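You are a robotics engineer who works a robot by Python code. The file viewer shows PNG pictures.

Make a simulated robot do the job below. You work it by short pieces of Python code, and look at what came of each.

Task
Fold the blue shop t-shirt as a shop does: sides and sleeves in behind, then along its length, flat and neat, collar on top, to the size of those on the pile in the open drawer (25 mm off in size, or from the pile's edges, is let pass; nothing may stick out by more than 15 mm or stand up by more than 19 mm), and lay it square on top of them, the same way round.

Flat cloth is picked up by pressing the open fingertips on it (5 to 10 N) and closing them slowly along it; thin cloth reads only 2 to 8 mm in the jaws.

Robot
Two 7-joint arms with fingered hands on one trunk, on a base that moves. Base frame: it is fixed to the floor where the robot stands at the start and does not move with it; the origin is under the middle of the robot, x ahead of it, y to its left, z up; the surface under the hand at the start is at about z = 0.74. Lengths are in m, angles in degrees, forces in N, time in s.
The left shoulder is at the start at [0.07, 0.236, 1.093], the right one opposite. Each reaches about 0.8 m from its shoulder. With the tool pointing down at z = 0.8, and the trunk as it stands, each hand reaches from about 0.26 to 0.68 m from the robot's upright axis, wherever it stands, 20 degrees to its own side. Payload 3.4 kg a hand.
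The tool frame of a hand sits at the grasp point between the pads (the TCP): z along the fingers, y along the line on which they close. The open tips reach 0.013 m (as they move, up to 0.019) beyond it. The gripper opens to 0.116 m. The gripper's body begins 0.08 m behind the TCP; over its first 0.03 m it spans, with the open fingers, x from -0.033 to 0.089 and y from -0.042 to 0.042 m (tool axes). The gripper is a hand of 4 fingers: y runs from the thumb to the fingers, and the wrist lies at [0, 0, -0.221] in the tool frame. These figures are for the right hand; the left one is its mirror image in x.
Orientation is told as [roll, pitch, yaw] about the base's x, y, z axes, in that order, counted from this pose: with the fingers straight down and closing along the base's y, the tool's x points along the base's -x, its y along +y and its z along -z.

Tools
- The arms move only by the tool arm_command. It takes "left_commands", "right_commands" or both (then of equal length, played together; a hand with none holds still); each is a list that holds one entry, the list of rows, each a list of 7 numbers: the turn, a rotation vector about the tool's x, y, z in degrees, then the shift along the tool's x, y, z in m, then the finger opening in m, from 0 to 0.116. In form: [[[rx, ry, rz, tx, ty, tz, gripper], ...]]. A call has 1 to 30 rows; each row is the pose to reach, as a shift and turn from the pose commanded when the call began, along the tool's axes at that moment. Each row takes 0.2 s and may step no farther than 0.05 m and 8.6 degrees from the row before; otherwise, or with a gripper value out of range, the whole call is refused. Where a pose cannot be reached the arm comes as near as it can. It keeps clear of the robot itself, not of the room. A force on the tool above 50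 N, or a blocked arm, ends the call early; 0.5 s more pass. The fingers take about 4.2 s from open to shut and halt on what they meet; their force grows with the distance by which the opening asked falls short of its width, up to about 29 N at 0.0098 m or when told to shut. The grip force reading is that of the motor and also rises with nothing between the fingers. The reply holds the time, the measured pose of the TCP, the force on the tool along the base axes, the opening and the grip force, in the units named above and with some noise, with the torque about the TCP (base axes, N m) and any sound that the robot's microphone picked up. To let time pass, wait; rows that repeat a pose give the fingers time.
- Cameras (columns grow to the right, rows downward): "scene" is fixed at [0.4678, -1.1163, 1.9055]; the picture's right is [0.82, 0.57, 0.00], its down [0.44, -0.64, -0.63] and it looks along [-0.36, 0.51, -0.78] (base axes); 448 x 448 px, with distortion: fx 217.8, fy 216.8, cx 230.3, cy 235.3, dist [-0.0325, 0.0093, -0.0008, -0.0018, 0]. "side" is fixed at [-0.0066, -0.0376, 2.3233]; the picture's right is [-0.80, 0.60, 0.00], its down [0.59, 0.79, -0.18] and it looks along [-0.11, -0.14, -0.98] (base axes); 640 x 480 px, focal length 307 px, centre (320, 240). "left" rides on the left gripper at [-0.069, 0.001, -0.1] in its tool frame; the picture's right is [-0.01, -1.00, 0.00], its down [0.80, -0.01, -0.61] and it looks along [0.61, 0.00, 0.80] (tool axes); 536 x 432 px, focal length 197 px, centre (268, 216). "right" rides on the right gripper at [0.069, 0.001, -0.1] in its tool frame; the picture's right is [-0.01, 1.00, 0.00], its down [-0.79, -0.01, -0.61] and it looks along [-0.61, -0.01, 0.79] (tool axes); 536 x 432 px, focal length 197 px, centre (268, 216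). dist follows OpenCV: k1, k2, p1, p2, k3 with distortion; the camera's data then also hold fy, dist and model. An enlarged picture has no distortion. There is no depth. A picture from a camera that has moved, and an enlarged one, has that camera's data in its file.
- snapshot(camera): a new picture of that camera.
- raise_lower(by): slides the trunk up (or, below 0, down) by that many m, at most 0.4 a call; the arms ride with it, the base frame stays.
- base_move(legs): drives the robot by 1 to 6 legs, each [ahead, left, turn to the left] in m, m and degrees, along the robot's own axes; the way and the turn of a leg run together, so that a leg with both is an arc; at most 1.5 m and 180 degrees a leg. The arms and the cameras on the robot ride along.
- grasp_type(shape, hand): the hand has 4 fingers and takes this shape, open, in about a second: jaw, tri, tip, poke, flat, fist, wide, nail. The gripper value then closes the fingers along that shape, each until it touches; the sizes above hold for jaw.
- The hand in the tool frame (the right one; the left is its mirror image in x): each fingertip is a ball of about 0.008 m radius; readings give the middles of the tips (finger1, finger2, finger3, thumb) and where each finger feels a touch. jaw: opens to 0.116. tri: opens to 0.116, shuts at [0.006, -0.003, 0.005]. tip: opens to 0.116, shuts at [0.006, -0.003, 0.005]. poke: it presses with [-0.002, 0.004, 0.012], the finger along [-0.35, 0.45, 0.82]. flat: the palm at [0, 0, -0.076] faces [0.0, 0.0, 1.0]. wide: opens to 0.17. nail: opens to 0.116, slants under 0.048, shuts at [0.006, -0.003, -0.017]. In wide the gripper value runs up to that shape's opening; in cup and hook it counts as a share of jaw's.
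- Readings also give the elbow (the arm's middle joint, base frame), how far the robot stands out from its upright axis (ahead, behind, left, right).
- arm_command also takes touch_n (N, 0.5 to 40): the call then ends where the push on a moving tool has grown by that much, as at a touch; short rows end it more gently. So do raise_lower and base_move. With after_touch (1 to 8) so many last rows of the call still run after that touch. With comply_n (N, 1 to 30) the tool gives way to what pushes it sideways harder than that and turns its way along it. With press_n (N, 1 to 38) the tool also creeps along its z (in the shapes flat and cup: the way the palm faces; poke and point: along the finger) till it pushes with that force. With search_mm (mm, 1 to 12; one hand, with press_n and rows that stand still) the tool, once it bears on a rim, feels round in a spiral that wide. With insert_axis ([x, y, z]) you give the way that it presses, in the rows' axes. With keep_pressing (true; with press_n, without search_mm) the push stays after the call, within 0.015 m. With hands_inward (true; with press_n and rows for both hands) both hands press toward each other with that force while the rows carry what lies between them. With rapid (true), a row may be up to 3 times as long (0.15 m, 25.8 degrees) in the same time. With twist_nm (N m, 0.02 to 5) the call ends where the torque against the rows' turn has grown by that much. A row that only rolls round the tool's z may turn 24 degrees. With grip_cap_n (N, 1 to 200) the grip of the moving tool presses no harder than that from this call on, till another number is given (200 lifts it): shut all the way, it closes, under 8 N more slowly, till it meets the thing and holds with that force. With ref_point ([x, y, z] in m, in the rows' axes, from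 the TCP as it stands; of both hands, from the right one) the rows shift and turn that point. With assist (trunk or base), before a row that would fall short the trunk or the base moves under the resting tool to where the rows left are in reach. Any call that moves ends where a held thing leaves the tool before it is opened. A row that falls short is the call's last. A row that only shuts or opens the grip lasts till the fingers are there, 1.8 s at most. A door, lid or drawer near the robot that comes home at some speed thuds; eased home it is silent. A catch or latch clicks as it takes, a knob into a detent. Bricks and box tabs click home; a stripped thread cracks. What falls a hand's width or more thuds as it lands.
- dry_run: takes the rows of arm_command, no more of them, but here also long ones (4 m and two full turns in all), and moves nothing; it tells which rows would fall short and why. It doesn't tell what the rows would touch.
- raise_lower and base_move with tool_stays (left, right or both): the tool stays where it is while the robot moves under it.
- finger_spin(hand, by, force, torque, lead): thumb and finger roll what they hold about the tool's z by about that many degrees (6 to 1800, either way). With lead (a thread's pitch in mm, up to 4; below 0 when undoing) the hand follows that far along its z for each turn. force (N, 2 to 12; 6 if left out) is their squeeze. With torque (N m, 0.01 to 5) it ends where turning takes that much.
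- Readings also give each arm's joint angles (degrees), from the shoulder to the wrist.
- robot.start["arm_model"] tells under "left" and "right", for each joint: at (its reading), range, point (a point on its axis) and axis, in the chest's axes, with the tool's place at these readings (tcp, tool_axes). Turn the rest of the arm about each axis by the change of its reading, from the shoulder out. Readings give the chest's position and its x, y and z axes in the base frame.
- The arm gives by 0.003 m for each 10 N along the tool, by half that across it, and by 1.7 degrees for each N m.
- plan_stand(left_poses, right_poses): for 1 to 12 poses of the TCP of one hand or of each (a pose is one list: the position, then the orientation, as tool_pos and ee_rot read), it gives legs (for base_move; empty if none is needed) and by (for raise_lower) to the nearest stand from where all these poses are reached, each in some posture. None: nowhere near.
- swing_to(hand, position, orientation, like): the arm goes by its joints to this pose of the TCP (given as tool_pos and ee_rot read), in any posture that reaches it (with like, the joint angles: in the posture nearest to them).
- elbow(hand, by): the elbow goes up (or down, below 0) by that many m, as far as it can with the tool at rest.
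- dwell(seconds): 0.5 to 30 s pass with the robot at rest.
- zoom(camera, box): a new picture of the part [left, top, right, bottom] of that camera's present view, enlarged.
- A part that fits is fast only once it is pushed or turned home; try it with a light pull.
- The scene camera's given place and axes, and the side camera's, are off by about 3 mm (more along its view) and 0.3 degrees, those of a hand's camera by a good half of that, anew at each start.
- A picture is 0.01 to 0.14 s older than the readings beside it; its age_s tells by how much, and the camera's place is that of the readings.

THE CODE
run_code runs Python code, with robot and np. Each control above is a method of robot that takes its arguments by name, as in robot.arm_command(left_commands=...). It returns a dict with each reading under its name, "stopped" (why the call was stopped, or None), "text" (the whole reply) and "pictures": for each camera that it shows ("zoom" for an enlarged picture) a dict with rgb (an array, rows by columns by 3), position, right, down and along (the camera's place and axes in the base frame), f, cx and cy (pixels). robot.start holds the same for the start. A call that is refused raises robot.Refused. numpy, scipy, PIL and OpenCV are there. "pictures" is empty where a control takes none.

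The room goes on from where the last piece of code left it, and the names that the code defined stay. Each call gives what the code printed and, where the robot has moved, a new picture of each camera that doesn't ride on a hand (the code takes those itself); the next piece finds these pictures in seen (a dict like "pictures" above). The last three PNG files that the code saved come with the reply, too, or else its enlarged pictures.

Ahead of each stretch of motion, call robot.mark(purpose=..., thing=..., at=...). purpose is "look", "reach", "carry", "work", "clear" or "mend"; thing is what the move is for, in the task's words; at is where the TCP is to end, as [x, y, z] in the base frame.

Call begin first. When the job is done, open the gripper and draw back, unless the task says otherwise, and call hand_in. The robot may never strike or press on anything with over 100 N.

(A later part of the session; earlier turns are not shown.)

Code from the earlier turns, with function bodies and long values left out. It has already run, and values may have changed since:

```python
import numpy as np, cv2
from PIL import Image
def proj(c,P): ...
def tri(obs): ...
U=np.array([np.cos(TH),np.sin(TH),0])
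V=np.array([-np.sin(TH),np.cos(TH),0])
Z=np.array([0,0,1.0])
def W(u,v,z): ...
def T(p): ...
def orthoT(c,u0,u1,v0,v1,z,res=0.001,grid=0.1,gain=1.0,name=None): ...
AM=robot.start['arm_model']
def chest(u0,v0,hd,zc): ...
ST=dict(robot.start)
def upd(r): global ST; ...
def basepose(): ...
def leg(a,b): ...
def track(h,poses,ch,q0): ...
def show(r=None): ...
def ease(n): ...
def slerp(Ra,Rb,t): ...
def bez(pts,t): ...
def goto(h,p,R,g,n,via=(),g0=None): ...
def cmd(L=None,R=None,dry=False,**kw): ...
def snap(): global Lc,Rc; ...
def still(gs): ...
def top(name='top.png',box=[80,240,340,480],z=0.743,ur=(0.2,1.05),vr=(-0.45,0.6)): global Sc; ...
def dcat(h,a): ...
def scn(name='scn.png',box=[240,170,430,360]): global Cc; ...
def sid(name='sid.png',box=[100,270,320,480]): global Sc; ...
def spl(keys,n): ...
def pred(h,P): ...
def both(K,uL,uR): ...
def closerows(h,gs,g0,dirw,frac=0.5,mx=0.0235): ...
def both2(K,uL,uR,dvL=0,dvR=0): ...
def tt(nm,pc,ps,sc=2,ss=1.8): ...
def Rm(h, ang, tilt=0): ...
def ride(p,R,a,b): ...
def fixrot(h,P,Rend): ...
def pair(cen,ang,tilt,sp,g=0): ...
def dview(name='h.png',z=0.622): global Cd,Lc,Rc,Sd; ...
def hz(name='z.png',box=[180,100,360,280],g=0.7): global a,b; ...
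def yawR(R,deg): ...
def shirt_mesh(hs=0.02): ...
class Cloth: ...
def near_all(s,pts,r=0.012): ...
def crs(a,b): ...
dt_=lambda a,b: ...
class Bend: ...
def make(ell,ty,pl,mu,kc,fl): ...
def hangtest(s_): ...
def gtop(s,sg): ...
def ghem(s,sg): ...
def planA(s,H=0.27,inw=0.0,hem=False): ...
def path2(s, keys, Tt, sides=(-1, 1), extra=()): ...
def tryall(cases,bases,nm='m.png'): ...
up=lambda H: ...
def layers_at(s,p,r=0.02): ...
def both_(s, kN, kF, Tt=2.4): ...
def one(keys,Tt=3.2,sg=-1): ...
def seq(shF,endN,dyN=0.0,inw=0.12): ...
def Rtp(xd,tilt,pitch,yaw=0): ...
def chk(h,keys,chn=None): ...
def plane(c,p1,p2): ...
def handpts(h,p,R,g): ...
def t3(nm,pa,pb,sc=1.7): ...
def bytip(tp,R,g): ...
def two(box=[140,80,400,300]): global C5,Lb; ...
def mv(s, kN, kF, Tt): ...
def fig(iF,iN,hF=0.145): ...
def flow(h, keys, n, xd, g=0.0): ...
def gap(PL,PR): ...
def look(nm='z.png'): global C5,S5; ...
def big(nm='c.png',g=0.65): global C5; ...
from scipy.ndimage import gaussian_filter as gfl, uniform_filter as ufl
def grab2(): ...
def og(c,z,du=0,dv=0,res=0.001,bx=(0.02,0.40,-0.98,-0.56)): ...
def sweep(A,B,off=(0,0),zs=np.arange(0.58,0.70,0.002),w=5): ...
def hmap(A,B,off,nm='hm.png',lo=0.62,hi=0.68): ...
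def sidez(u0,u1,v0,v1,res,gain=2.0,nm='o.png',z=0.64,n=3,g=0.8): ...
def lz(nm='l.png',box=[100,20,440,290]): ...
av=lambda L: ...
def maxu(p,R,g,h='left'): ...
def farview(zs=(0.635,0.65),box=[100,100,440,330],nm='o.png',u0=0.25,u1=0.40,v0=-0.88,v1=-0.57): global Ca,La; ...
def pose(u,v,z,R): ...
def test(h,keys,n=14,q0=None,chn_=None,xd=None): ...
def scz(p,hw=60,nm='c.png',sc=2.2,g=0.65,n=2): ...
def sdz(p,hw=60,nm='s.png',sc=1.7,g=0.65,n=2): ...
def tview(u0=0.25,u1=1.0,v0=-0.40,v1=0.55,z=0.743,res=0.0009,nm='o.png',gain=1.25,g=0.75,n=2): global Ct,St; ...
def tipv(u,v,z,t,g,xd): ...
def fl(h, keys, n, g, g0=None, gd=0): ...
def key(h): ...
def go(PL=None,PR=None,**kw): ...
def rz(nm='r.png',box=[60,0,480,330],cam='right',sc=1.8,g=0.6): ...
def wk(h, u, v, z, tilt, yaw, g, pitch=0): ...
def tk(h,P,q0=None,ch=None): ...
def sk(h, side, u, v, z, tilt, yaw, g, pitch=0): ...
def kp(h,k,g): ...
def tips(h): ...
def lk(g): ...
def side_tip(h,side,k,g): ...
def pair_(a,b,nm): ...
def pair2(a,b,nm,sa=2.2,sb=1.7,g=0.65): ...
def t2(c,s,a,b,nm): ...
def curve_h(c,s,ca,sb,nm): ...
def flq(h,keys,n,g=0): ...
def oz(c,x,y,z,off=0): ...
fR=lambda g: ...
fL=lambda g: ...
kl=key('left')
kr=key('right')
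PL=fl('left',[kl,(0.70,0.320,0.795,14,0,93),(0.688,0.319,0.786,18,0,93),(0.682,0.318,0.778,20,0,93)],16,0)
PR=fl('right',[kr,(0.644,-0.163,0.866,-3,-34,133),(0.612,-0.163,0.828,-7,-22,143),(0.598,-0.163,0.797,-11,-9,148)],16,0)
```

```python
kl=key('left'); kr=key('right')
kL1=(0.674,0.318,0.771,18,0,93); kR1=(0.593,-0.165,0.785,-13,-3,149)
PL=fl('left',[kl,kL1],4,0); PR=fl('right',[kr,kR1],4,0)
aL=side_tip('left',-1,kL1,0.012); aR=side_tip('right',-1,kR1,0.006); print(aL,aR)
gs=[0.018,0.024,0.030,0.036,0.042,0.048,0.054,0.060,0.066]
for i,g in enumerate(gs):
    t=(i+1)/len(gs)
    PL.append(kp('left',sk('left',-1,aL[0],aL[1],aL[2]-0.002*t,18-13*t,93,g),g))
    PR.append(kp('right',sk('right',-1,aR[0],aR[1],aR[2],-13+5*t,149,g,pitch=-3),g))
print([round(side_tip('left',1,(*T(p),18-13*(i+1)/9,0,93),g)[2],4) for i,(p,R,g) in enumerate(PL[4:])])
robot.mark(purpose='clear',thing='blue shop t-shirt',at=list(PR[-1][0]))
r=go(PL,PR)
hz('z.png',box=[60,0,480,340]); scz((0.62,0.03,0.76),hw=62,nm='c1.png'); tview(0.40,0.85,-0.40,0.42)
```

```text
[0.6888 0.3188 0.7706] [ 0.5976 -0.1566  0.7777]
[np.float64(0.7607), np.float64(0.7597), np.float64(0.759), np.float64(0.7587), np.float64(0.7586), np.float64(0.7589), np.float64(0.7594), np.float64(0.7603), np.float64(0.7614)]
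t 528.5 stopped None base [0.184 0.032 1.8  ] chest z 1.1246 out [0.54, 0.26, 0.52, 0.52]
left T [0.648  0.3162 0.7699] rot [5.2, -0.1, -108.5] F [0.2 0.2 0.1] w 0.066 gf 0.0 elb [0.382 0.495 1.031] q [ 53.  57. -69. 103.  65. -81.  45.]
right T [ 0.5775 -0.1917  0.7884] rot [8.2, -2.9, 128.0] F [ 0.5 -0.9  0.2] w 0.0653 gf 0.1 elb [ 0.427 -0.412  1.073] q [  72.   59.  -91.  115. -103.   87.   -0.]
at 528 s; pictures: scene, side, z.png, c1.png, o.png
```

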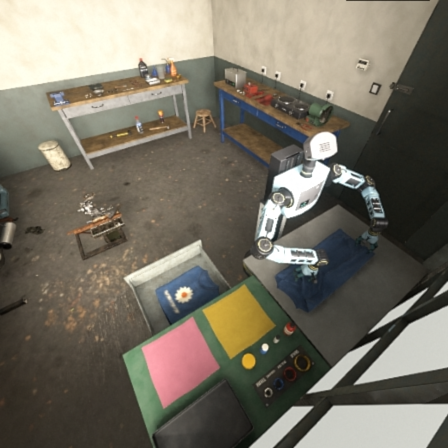

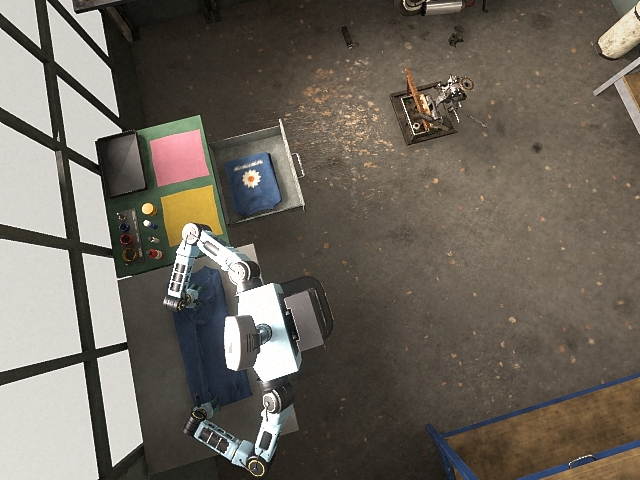

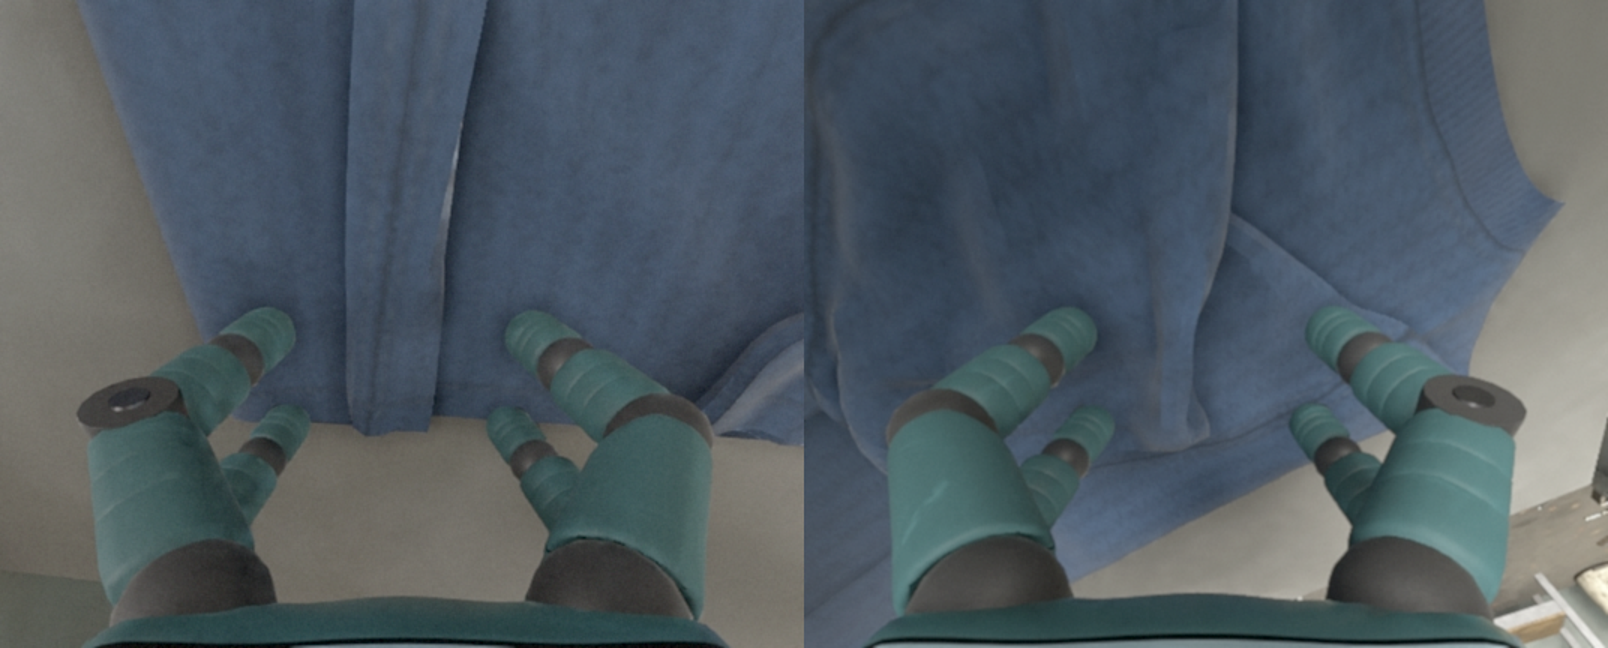

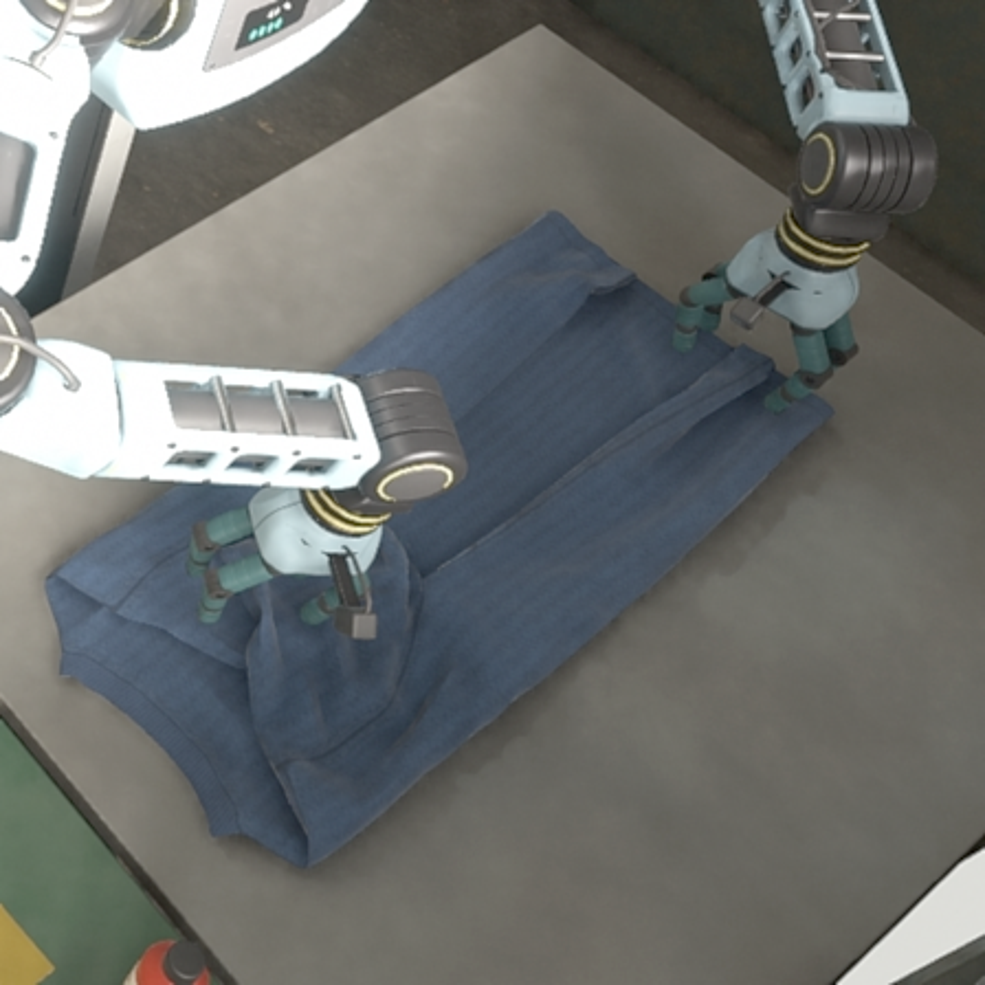

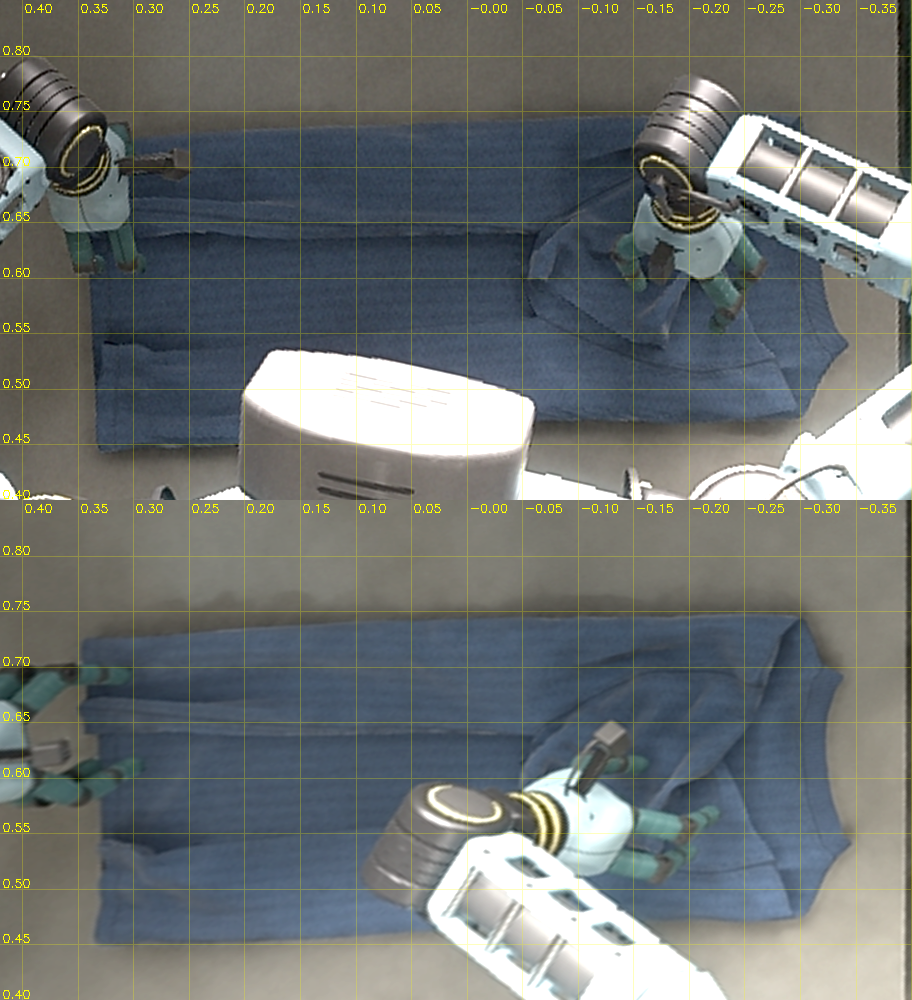

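```python
robot.mark(purpose='work',thing='blue shop t-shirt',at=list(W(0.58,0.30,0.775)))
ks=[key('left')]+[sk('left',-1,*q,0.05) for q in ((0.687,0.309,0.7625,-4,93),(0.678,0.305,0.7585,-12,93),(0.645,0.303,0.758,-15,93),(0.612,0.301,0.7575,-15,93),(0.598,0.300,0.764,-13,93))]
PL=fl('left',ks,16,0.05,g0=0.066); tk('left',PL)
r=go(PL,None)
hz('z.png',box=[60,0,480,340]); scz((0.62,0.03,0.76),hw=62,nm='c1.png'); tview(0.40,0.85,-0.40,0.42)
```

```text
left err 0.0 0.0 q [53.0, 56.0, -69.0, 106.0, 78.0, -94.0, 47.0] margin 18 5 elbow [0.38, 0.49, 1.03] zmin 1.02
t 532.1 stopped None base [0.184 0.032 1.8  ] chest z 1.1251 out [0.5, 0.26, 0.52, 0.52]
left T [0.567  0.2986 0.7761] rot [-13.1, 0.0, -108.4] F [ 0.4 -0.1 -0.3] w 0.0495 gf 0.1 elb [0.381 0.494 1.031] q [ 53.  57. -69. 106.  78. -94.  48.]
right T [ 0.5775 -0.1916  0.7886] rot [8.2, -2.9, 128.0] F [ 0.4 -0.9  0.1] w 0.0653 gf 0.1 elb [ 0.427 -0.412  1.073] q [  72.   59.  -91.  115. -103.   87.   -0.]
at 532 s; pictures: scene, side, z.png, c1.png, o.png
```

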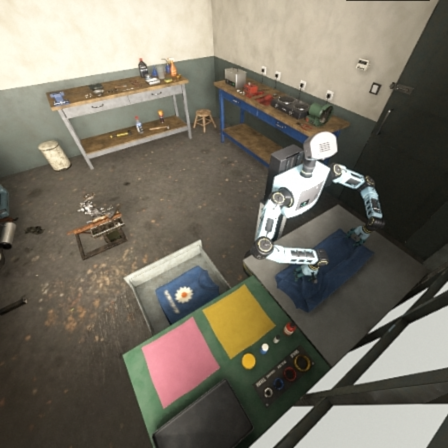

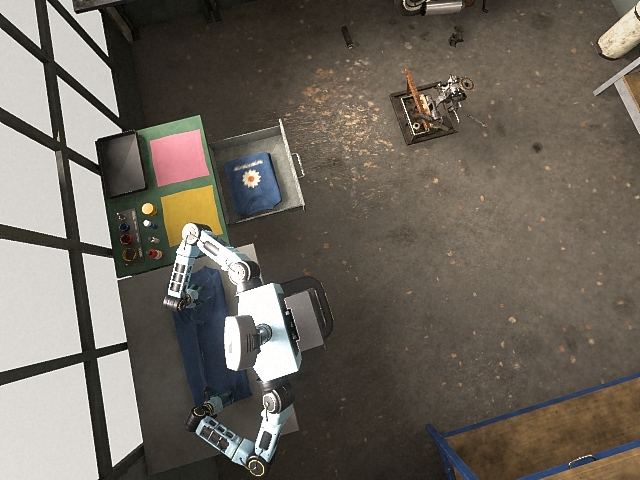

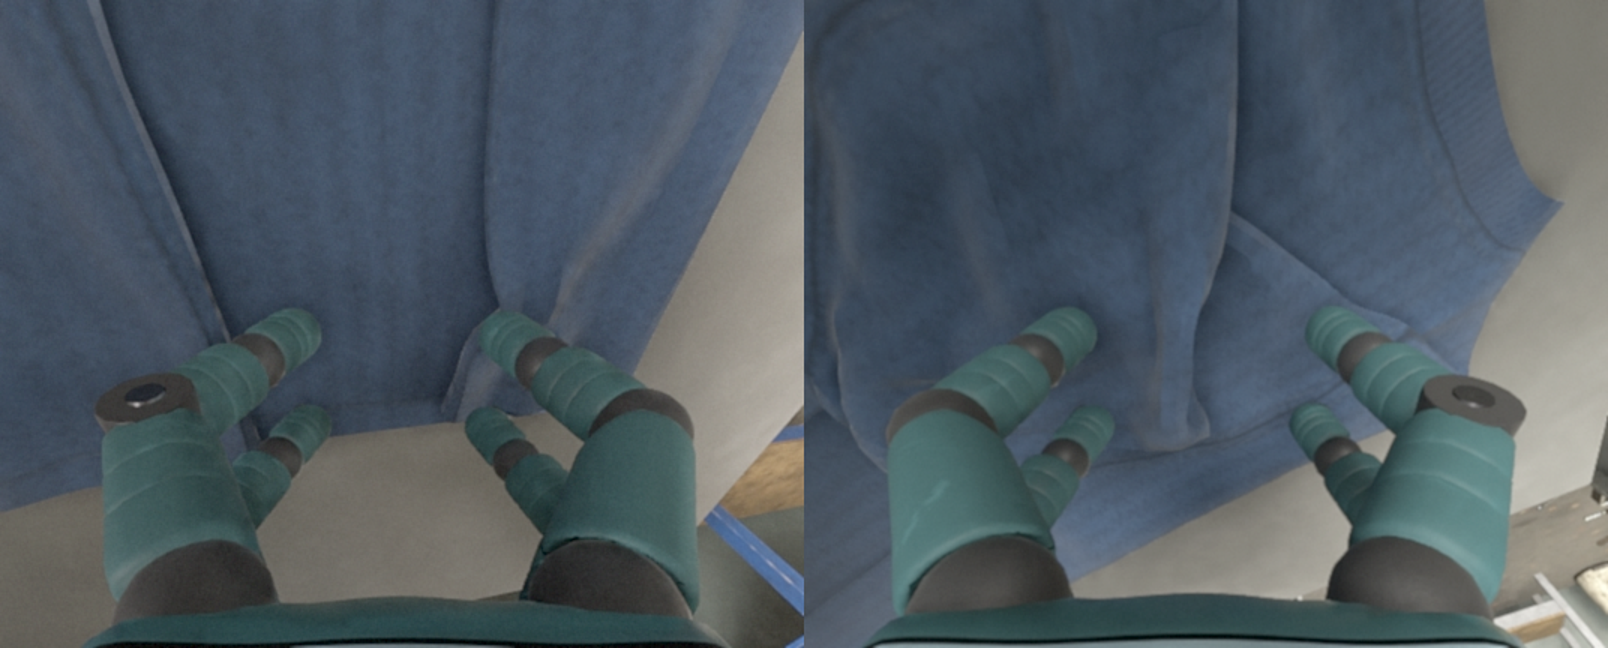

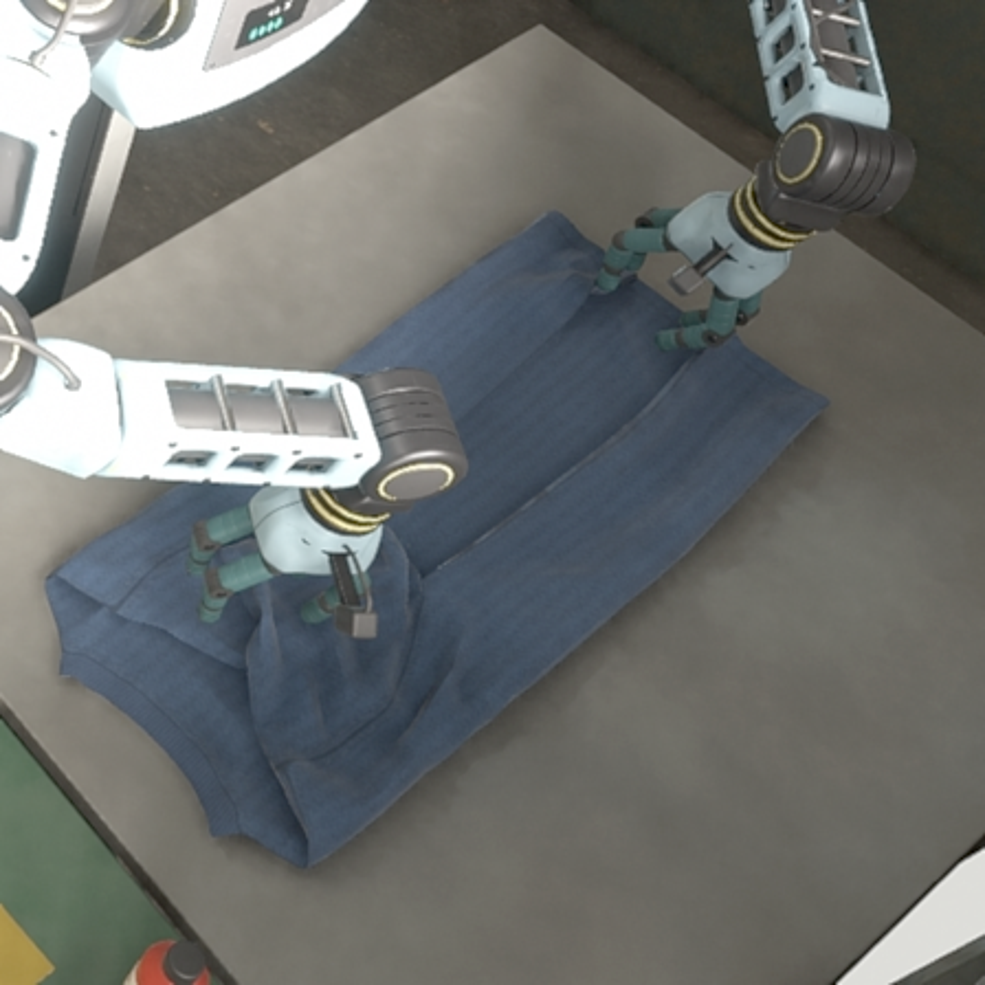

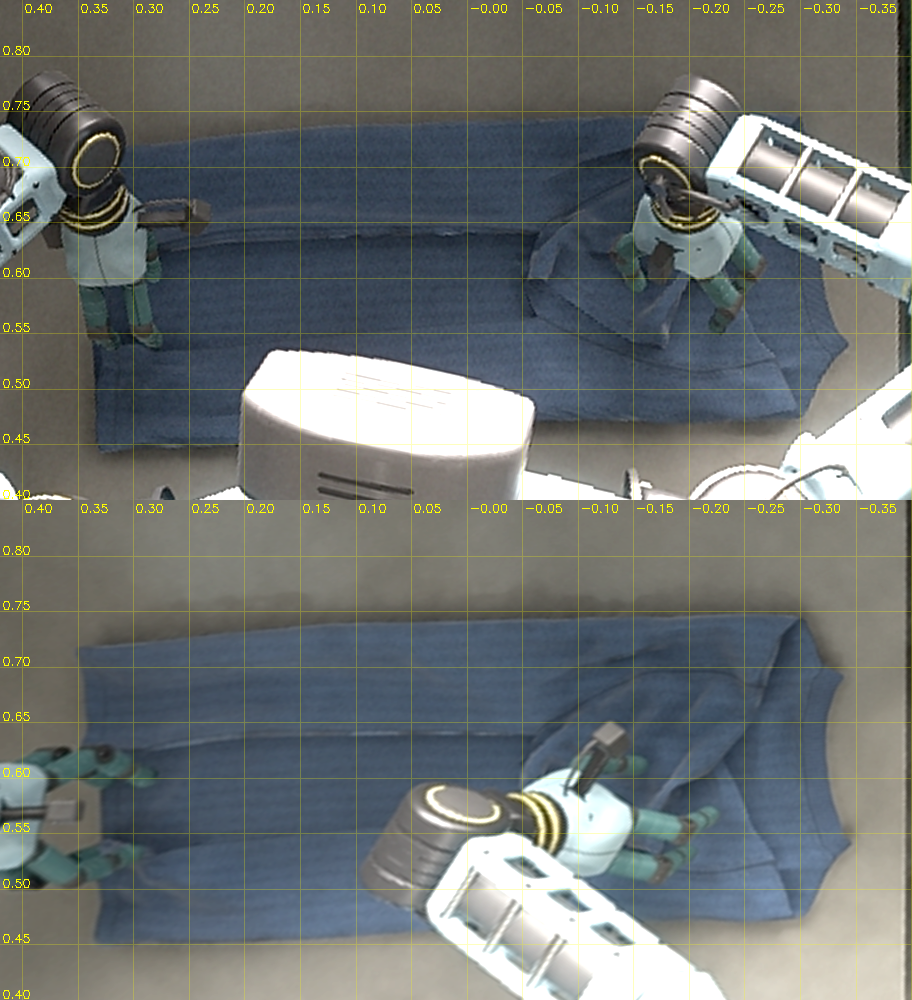

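```python
Rz_=rz('r.png',box=[20,0,420,300],cam='right',sc=2.2,g=0.6)
cD=scz((0.62,-0.16,0.755),hw=28,nm='c1.png'); sD=sdz((0.60,-0.13,0.755),hw=36,nm='s1.png')
```

```text
at 532 s; pictures: r.png, c1.png, s1.png
```

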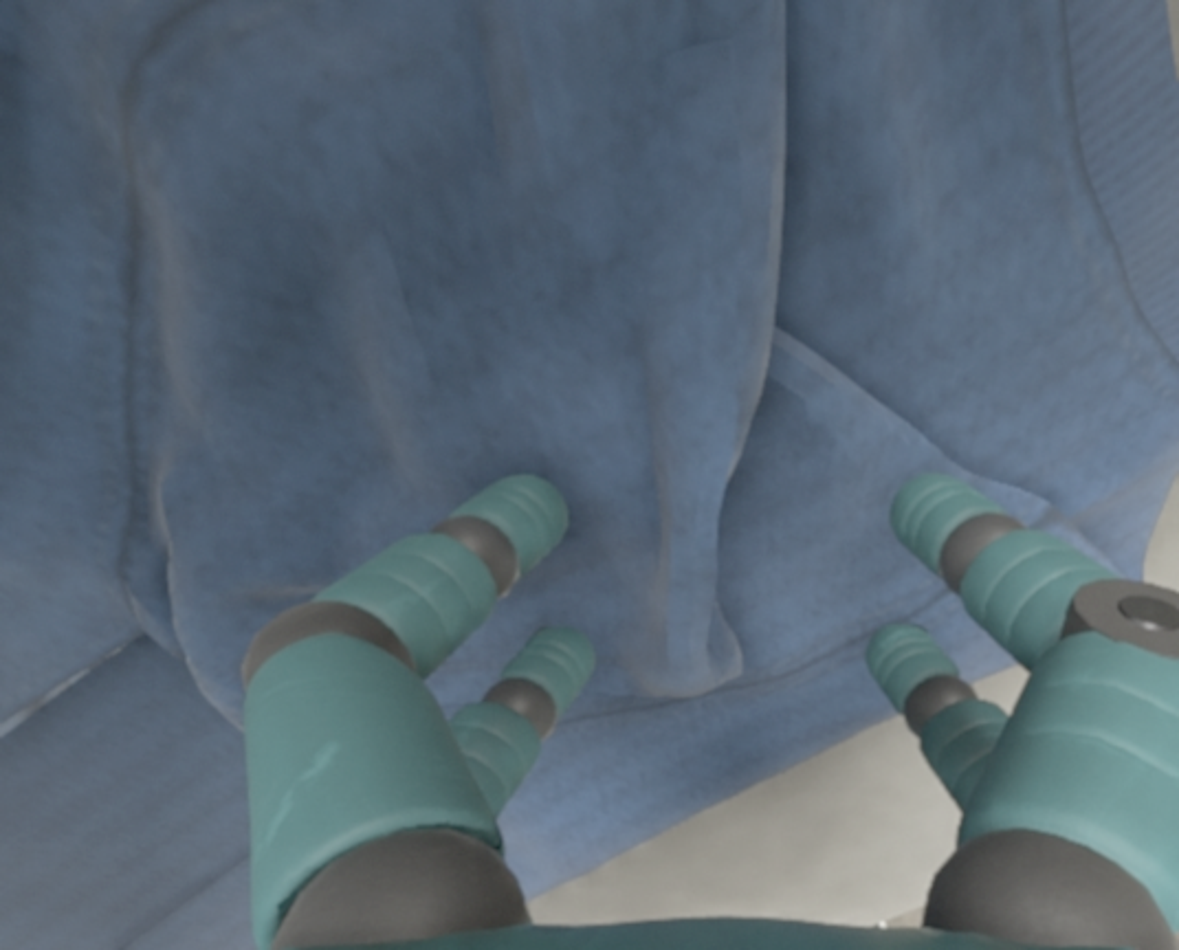

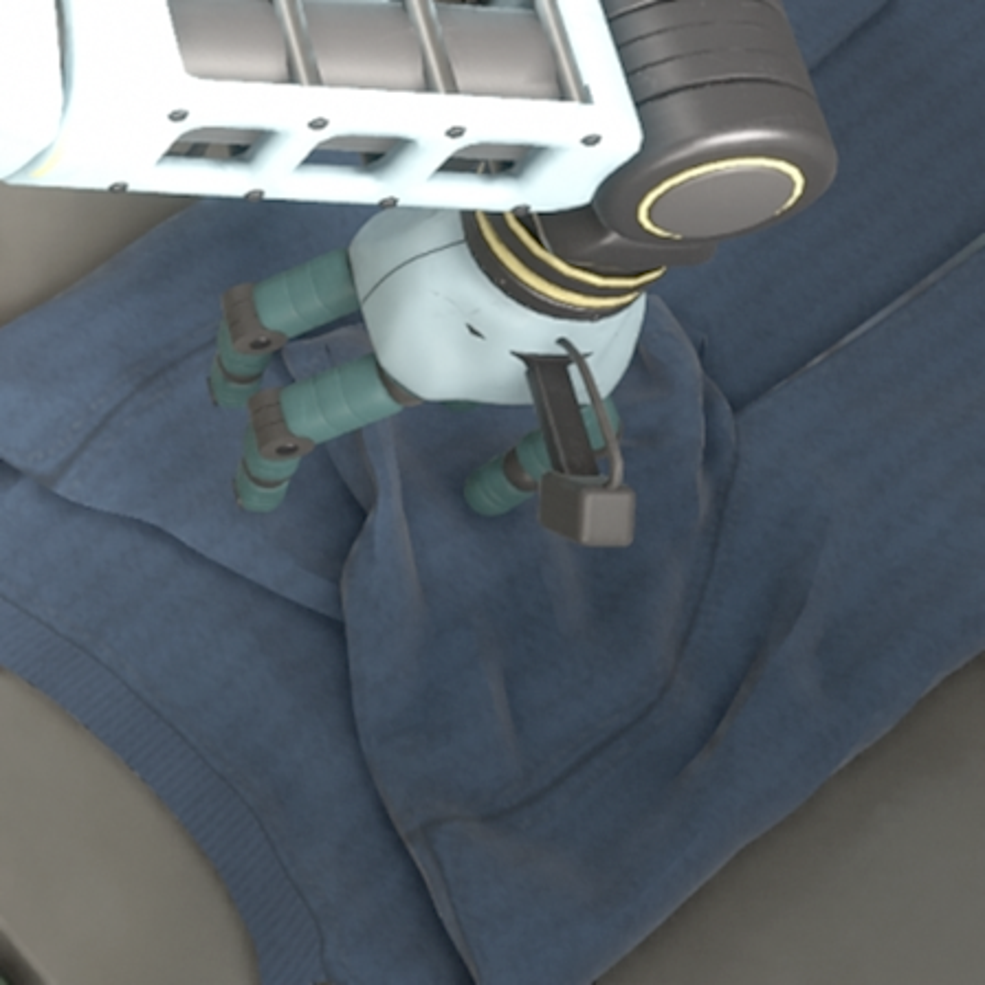

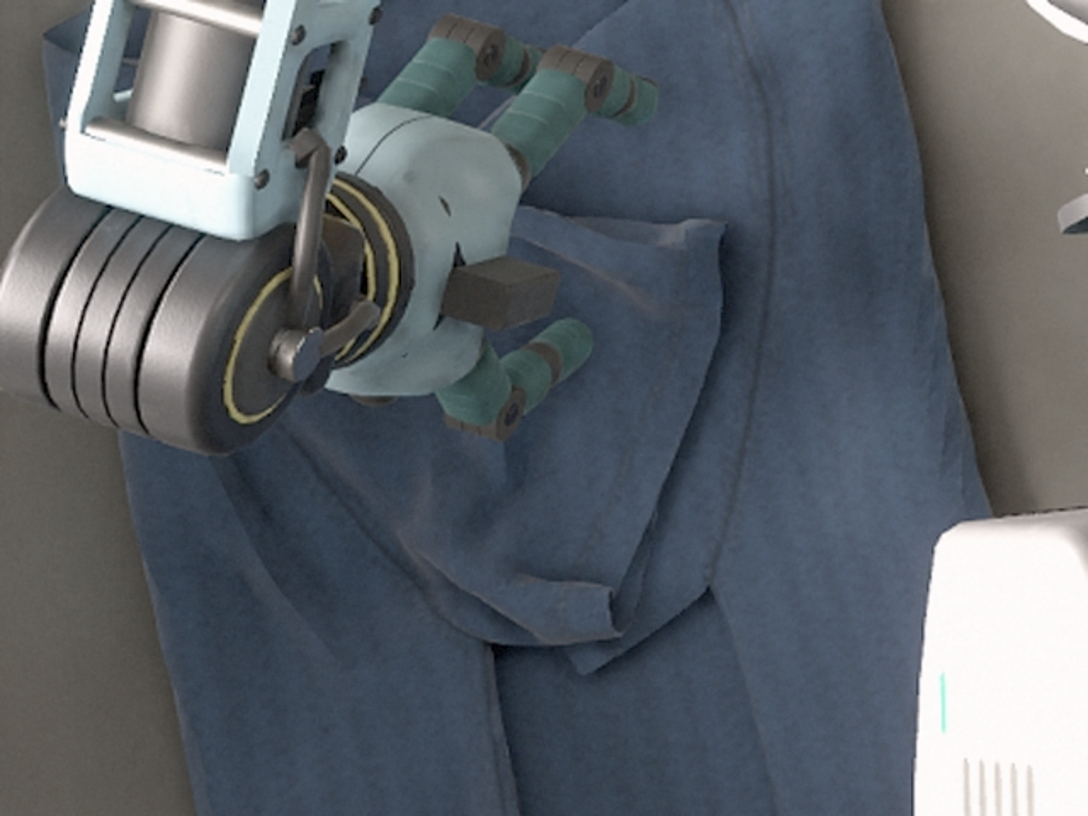

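```python
def t3(nm,r=None,c=None,s=None):
    o=[]
    if r: o.append((Rz_,r[0]/2.2,r[1]/2.2))
    if c: o.append((cD,c[0]/2.2,c[1]/2.2))
    if s: o.append((sD,s[0]/1.7,s[1]/1.7))
    p,e=tri(o); print(nm,np.round(T(p),4),np.round(e,4))
t3('tip',r=(741,672),c=(284,346),s=(726,226))
t3('armpit',r=(143,634),c=(737,413),s=(492,646))
t3('edge notch',r=(722,500),c=(372,510))
t3('cross',r=(777,328),c=(343,620))
t3('tent',c=(688,343),s=(545,640))
t3('tent2',c=(655,295),s=(612,636))
def sweepT(A,B,u0,u1,v0,v1,zs,res=0.001,win=7):
    uu,vv=np.meshgrid(np.arange(u1,u0,-res),np.arange(v1,v0,-res),indexing='ij'); out=[]
    def smp(c,z):
        P_=uu[...,None]*U+vv[...,None]*V+z*Z; q=proj(c,P_.reshape(-1,3)).reshape(*uu.shape,-1).astype(np.float32)
        g=np.asarray(c['rgb'],np.float32).mean(2); im=cv2.remap(g,q[...,0],q[...,1],cv2.INTER_LINEAR,borderValue=0); im=np.log(im+5)
        return gfl(im,1.0)-gfl(im,4)
    for z in zs:
        a_,b_=smp(A,z),smp(B,z); out.append(gfl(a_*b_,win)/np.sqrt(gfl(a_*a_,win)*gfl(b_*b_,win)+1e-12))
    return np.array(out)
def hmT(A,B,u0,u1,v0,v1,z0=0.735,z1=0.785,nm='hm.png',base=0.74,thr=0.25,step=20):
    zs=np.arange(z0,z1,0.001); o_=sweepT(A,B,u0,u1,v0,v1,zs); o_=gfl(np.clip(o_,0,1)**2,(0.7,2,2)); H=zs[o_.argmax(0)]; q=o_.max(0)
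    col=cv2.applyColorMap((np.clip((H-base)/0.04,0,1)*255).astype(np.uint8),cv2.COLORMAP_TURBO)[...,::-1].copy(); col[q<thr]=60
    col=cv2.resize(col,None,fx=2,fy=2,interpolation=cv2.INTER_NEAREST)
    for i in range(10,H.shape[0],step):
        for j in range(10,H.shape[1],step):
            if q[i,j]>thr: cv2.putText(col,'%d'%round((H[i,j]-base)*1000),(2*j-9,2*i+4),0,0.42,(255,255,255),1)
    im=orthoT(dict(A,rgb=np.asarray(A['rgb']).astype(np.uint8)),u0,u1,v0,v1,base+0.012,res=0.0005,grid=0.05,gain=1.6)
    h_,w_=min(im.shape[0],col.shape[0]),min(im.shape[1],col.shape[1])
    Image.fromarray(np.hstack([col[:h_,:w_],im[:h_,:w_]])).save(nm); return H,q
hmT(Rz_,cD,0.45,0.78,-0.35,0.0);
```

```text
tip [ 0.5326 -0.1751  0.7557] [0.0031 0.0032 0.0003]
armpit [ 0.6364 -0.0633  0.7533] [0.0035 0.004  0.0015]
edge notch [ 0.5946 -0.2026  0.769 ] [0.005 0.005]
cross [ 0.6118 -0.2287  0.7459] [0.0052 0.0052]
tent [ 0.614  -0.0615  0.7583] [0.0021 0.0021]
tent2 [ 0.5938 -0.0564  0.7573] [0.0012 0.0012]
at 532 s; pictures: hm.png
```

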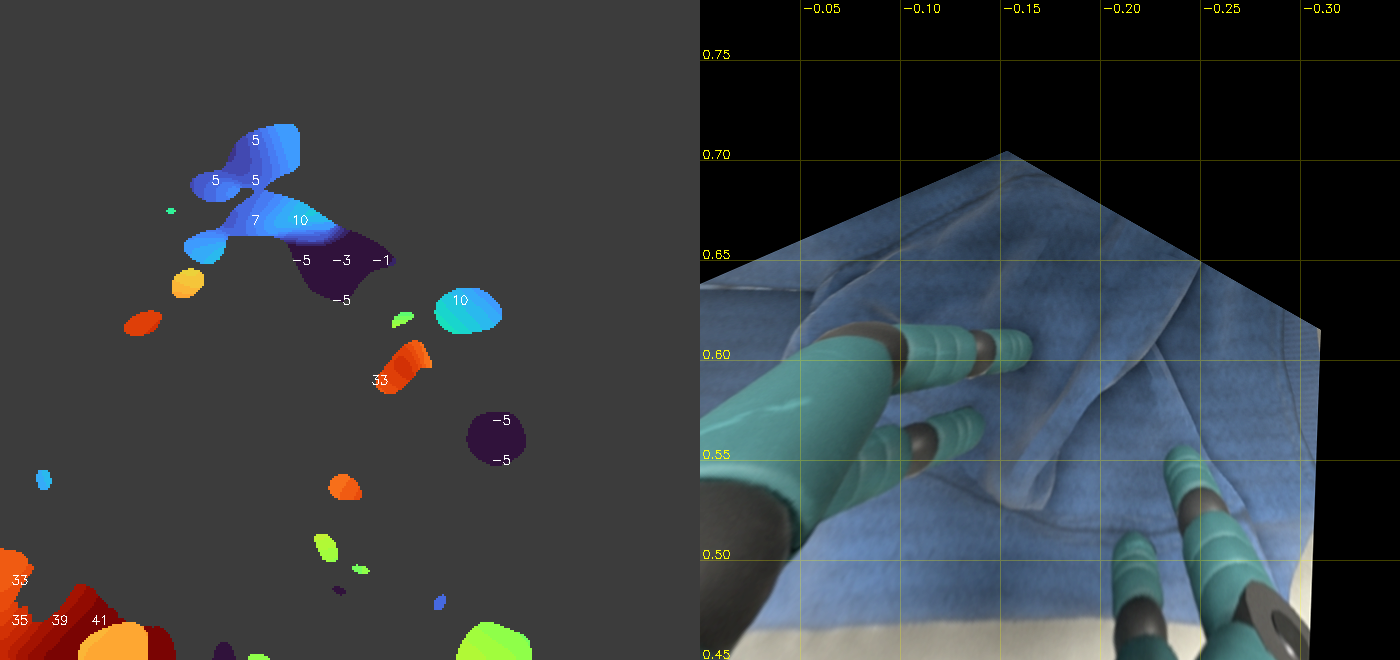

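```python
def sim(b,cz,KL,KR,qL,qR,n=24,gL=0.02,gR=0.02):
    ch=chest(*b,cz); PL=fl('left',KL,n,gL); PR=fl('right',KR,n,gR); print(' base',b,cz,'gap',min(gap(PL,PR)))
    return tk('left',PL,qL,ch),tk('right',PR,qR,ch)
qL=ST['left_joint angles']; qR=ST['right_joint angles']; cz=1.124
kl=key('left'); kr=key('right'); b0=basepose()
b1=(0.14,0.24,2); d=np.array(b1[:2])-b0[:2]
sh=lambda k,d:(k[0]+d[0],k[1]+d[1],*k[2:])
q1=sim(b1,cz,[sh(kl,d),(0.5,0.40,0.83,0,0,45),(0.485,0.32,0.757,6,0,3),(0.487,0.27,0.84,5,0,3),(0.49,0.19,0.95,0,0,3)],[sh(kr,d),(0.62,0.2,0.83,0,0,170),(0.678,0.33,0.757,-6,0,183),(0.68,0.28,0.84,-5,0,183),(0.683,0.20,0.95,0,0,183)],qL,qR)
b2=(0.14,-0.11,2)
q2=sim(b2,cz,[(0.49,-0.16,0.95,0,0,3),(0.505,-0.24,0.83,-12,0,3),(0.508,-0.265,0.78,-20,0,3),(0.508,-0.34,0.78,12,0,3),(0.505,-0.16,0.77,0,0,3)],[(0.683,-0.15,0.95,0,0,183),(0.698,-0.23,0.83,12,0,183),(0.701,-0.255,0.78,20,0,183),(0.701,-0.33,0.78,-12,0,183),(0.70,-0.15,0.77,0,0,183)],*q1)
def pk(c,a,sp=0.195,z=0.77,tl=0):
    e=np.array([np.cos(np.radians(a)),np.sin(np.radians(a))]); c=np.array(c)
    return (*(c-e*sp/2),z,tl,0,a),(*(c+e*sp/2),z,-tl,0,a+180)
ks=[pk((0.603-0.17*t,-0.155+0.04*t),3-93*t) for t in np.linspace(0,1,6)]
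q3=sim(b2,cz,[k[0] for k in ks],[k[1] for k in ks],*q2)
for b3,cz3 in (((-0.27,-0.11,2),1.124),((-0.33,-0.11,2),1.124),((-0.33,-0.11,2),1.25)):
    x0=0.433+b3[0]-0.14
    ks=[pk((x0,-0.115),-90,z=0.82),pk((0.15,-0.115),-90,z=0.78,tl=-40),pk((0.24,-0.115),-90,z=0.745,tl=-62),pk((0.27,-0.115),-90,z=0.745,tl=-62)]
    q4=sim(b3,cz3,[k[0] for k in ks],[k[1] for k in ks],*q3)
```

```text
base (0.14, 0.24, 2) 1.124 gap 0.073
left err 0.0 0.0 q [78.0, 4.0, -72.0, 101.0, 81.0, -109.0, 5.0] margin 6 5 elbow [0.47, 0.48, 1.08] zmin 1.0
right err 0.0026 3.2 q [88.0, 15.0, -78.0, 69.0, -96.0, 100.0, -38.0] margin 0 1 elbow [0.49, -0.03, 1.12] zmin 1.05
 base (0.14, -0.11, 2) 1.124 gap 0.083
left err 0.0096 12.2 q [69.0, 6.0, -94.0, 92.0, 69.0, -85.0, -1.0] margin 0 1 elbow [0.46, 0.14, 1.03] zmin 1.02
right err 0.0 0.0 q [71.0, 10.0, -83.0, 55.0, -107.0, 82.0, -46.0] margin 16 5 elbow [0.48, -0.35, 1.04] zmin 1.03
 base (0.14, -0.11, 2) 1.124 gap 0.068
left err 0.0 0.0 q [80.0, 36.0, -109.0, 128.0, 68.0, -76.0, -86.0] margin 16 3 elbow [0.43, 0.28, 1.07] zmin 1.03
right err 0.0 0.0 q [49.0, 46.0, -81.0, 132.0, -124.0, 93.0, 85.0] margin 12 3 elbow [0.38, -0.51, 0.99] zmin 0.99
 base (-0.27, -0.11, 2) 1.124 gap 0.085
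left err 0.0 0.0 q [73.0, 22.0, -124.0, 98.0, -3.0, -71.0, -59.0] margin 11 3 elbow [0.03, 0.22, 1.03] zmin 1.03
right err 0.002 5.3 q [92.0, 10.0, -147.0, 102.0, -164.0, 72.0, 143.0] margin 0 2 elbow [0.08, -0.36, 1.11] zmin 1.0
 base (-0.33, -0.11, 2) 1.124 gap 0.085
left err 0.0 0.0 q [72.0, 20.0, -118.0, 85.0, -1.0, -61.0, -64.0] margin 12 3 elbow [-0.03, 0.21, 1.03] zmin 1.03
right err 0.0014 4.2 q [92.0, 9.0, -147.0, 89.0, -164.0, 61.0, 140.0] margin 0 2 elbow [0.02, -0.36, 1.11] zmin 1.0
 base (-0.33, -0.11, 2) 1.25 gap 0.085
left err 0.0 0.0 q [53.0, 5.0, -120.0, 49.0, -15.0, -48.0, -51.0] margin 26 2 elbow [-0.06, 0.14, 1.07] zmin 1.07
right err 0.0026 9.4 q [67.0, -0.0, -147.0, 55.0, -164.0, 52.0, 138.0] margin 0 2 elbow [-0.01, -0.32, 1.12] zmin 1.09
at 532 s; pictures: none, as the robot has not moved
```

```python
def trk(h,P,q0,ch):
    o=track(h,[(p,R) for p,R,g in P],ch,q0); rg=np.array(AM[h]['range']); Q=np.array([s[0] for s in o]); mg=np.minimum(Q-rg[:,0],rg[:,1]-Q).min(0)
    return max(s[1] for s in o),max(s[2] for s in o),Q[-1],mg,o[-1][3]
import time; t0=time.time()
for b3,cz3 in (((-0.33,-0.11,2),1.02),((-0.40,-0.11,2),1.02),((-0.40,-0.11,2),0.95),((-0.33,-0.11,2),0.95),((-0.33,-0.22,2),1.02),((-0.33,-0.0,2),1.02),((-0.30,-0.0,-25),1.05),((-0.30,-0.25,25),1.05),((-0.22,-0.11,2),1.0)):
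    ch=chest(*b3,cz3); x0=0.433+b3[0]-0.14
    ks=[pk((x0,-0.115),-90,z=0.82+cz3-1.124),pk((0.15,-0.115),-90,z=0.76,tl=-35),pk((0.24,-0.115),-90,z=0.745,tl=-58),pk((0.27,-0.115),-90,z=0.745,tl=-58)]
    print(b3,cz3)
    for i,h in enumerate(('left','right')):
        e,a_,q,mg,el=trk(h,fl(h,[k[i] for k in ks],16,0.02),q3[i],ch); print('  ',h,round(e,4),round(a_,1),np.round(q),'mg',round(mg.min()),mg.argmin(),np.round(el,2))
print(time.time()-t0)
```

```text
(-0.33, -0.11, 2) 1.02
   left 0.0 0.0 [  84.   28. -112.  100.   16.  -65.  -78.] mg 13 3 [-0.02  0.24  0.98]
   right 0.0 0.0 [  94.   31. -124.  106. -162.   64.  112.] mg 0 4 [-0.   -0.46  1.02]
(-0.4, -0.11, 2) 1.02
   left 0.0 0.0 [  82.   21. -108.   81.   20.  -54.  -85.] mg 14 3 [-0.08  0.21  0.98]
   right 0.0 0.0 [  82.   30. -108.   88. -162.   56.   96.] mg 0 4 [-0.07 -0.45  0.98]
(-0.4, -0.11, 2) 0.95
   left 0.0 0.0 [  89.   24. -104.   88.   29.  -58.  -92.] mg 13 3 [-0.08  0.23  0.94]
   right 0.0 0.0 [  68.   34.  -78.   94. -162.   66.   72.] mg 1 4 [-0.09 -0.46  0.87]
(-0.33, -0.11, 2) 0.95
   left 0.0 0.0 [  92.   31. -107.  106.   25.  -68.  -84.] mg 12 3 [-0.03  0.25  0.95]
   right 0.0 0.0 [  73.   41.  -87.  112. -163.   74.   83.] mg 0 4 [-0.03 -0.49  0.89]
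(-0.33, -0.22, 2) 1.02
   left 0.0 0.0 [  79.   49. -106.  107.   11.  -55.  -87.] mg 4 3 [-0.08  0.21  0.97]
   right 0.0 0.0 [  79.   16. -105.   92. -163.   73.  101.] mg 0 4 [ 0.01 -0.49  0.96]
(-0.33, -0.0, 2) 1.02
   left 0.0 0.0 [  87.    5. -115.   85.   25.  -68.  -73.] mg 28 1 [0.   0.25 0.99]
   right 0.0013 4.1 [ 108.   45. -140.  111. -164.   51.  114.] mg 0 2 [-0.04 -0.4   1.06]
(-0.3, -0.0, -25) 1.05
   left 0.0 0.0 [  88.   40. -124.  116.   16.  -87.  -56.] mg 5 3 [0.13 0.24 1.03]
   right 0.0007 2.5 [  95.    7. -131.   86. -164.   39.  114.] mg 0 4 [-0.09 -0.37  1.06]
(-0.3, -0.25, 25) 1.05
   left 0.0 0.0 [  72.   21. -101.   86.   12.  -42.  -99.] mg 25 3 [-0.14  0.16  0.96]
   right 0.0 0.0 [  84.   38. -120.  113. -164.   88.  122.] mg 0 4 [ 0.13 -0.47  1.01]
(-0.22, -0.11, 2) 1.0
   left 0.0 0.0 [  91.   31. -119.  126.   15.  -82.  -67.] mg 2 3 [0.08 0.26 0.99]
   right 0.0034 3.6 [ 103.   32. -132.  130. -163.   80.  124.] mg 0 3 [ 0.1  -0.46  1.04]
11.903865814208984
at 532 s; pictures: none, as the robot has not moved
```

```python
b1=(0.14,0.278,1.8); d=np.array(b1[:2])-basepose()[:2]
kl=key('left'); kr=key('right')
eL=(0.485,0.305,0.805,3,0,3); eR=(0.684-d[0],0.305-d[1],0.815,-3,0,183)
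PL=fl('left',[kl,(0.545,0.30,0.80,-8,0,75),eL],18,0.05)
PR=fl('right',[kr,(0.585,-0.18,0.82,-6,-2,153),(0.66,-0.06,0.835,-4,0,170),eR],18,0.05,g0=0.065)
qa=tk('left',PL); qb=tk('right',PR)
ch=chest(*b1,1.124); tk('left',[kp('left',eL,0.05)]*6+fl('left',[eL,(0.485,0.315,0.757,6,0,3),(0.487,0.27,0.83,5,0,3),(0.49,0.216,0.915,0,0,3)],12,0),qa,ch)
tk('right',fl('right',[sh(eR,d),(0.678,0.325,0.757,-6,0,183),(0.68,0.28,0.83,-5,0,183),(0.683,0.225,0.915,0,0,183)],12,0),qb,ch)
robot.mark(purpose='reach',thing='blue shop t-shirt',at=list(W(0.678,0.32,0.757)))
r=go(PL,PR)
r=upd(robot.base_move(legs=[leg(basepose(),b1)],tool_stays='left')); show()
hz('z.png',box=[100,20,440,320]); tview(0.40,0.85,-0.40,0.42)
```

```text
left err 0.0 0.0 q [51.0, 82.0, -73.0, 138.0, 72.0, -77.0, -32.0] margin 6 3 elbow [0.29, 0.54, 1.09] zmin 1.03
right err 0.0 0.0 q [79.0, -0.0, -89.0, 52.0, -101.0, 86.0, -38.0] margin 23 1 elbow [0.53, -0.16, 1.07] zmin 1.07
left err 0.0 0.0 q [73.0, 2.0, -74.0, 99.0, 75.0, -108.0, 3.0] margin 7 5 elbow [0.46, 0.51, 1.05] zmin 0.98
right err 0.0 0.0 q [86.0, 18.0, -82.0, 71.0, -95.0, 95.0, -38.0] margin 9 1 elbow [0.48, -0.0, 1.11] zmin 1.05
t 537.2 stopped None base [0.184 0.032 1.8  ] chest z 1.1251 out [0.64, 0.26, 0.57, 0.29]
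left T [0.4846 0.3051 0.8053] rot [3.0, 0.2, 162.0] F [ 0.2  0.7 -0.5] w 0.0495 gf 0.0 elb [0.289 0.543 1.091] q [ 49.  83. -71. 139.  71. -77. -32.]
right T [0.729  0.0592 0.8144] rot [2.9, -0.1, 161.7] F [-0.2 -1.2  0.7] w 0.0508 gf 0.2 elb [ 0.53  -0.162  1.072] q [  78.    0.  -88.   53. -102.   87.  -38.]
t 542.8 stopped None base [0.139 0.288 1.8  ] chest z 1.1241 out [0.64, 0.26, 0.38, 0.29]
left T [0.4862 0.3064 0.8057] rot [3.0, 0.1, 161.8] F [ 0.1  0.8 -0.1] w 0.0495 gf 0.0 elb [0.425 0.614 0.988] q [ 57.  24. -78. 115.  62. -97.  -3.]
right T [0.6854 0.3045 0.8149] rot [2.9, -0.1, 161.4] F [-0.4 -1.4 -0.2] w 0.0508 gf 0.1 elb [0.486 0.084 1.071] q [  79.    1.  -88.   54. -102.   87.  -38.]
at 543 s; pictures: scene, side, z.png, o.png
```

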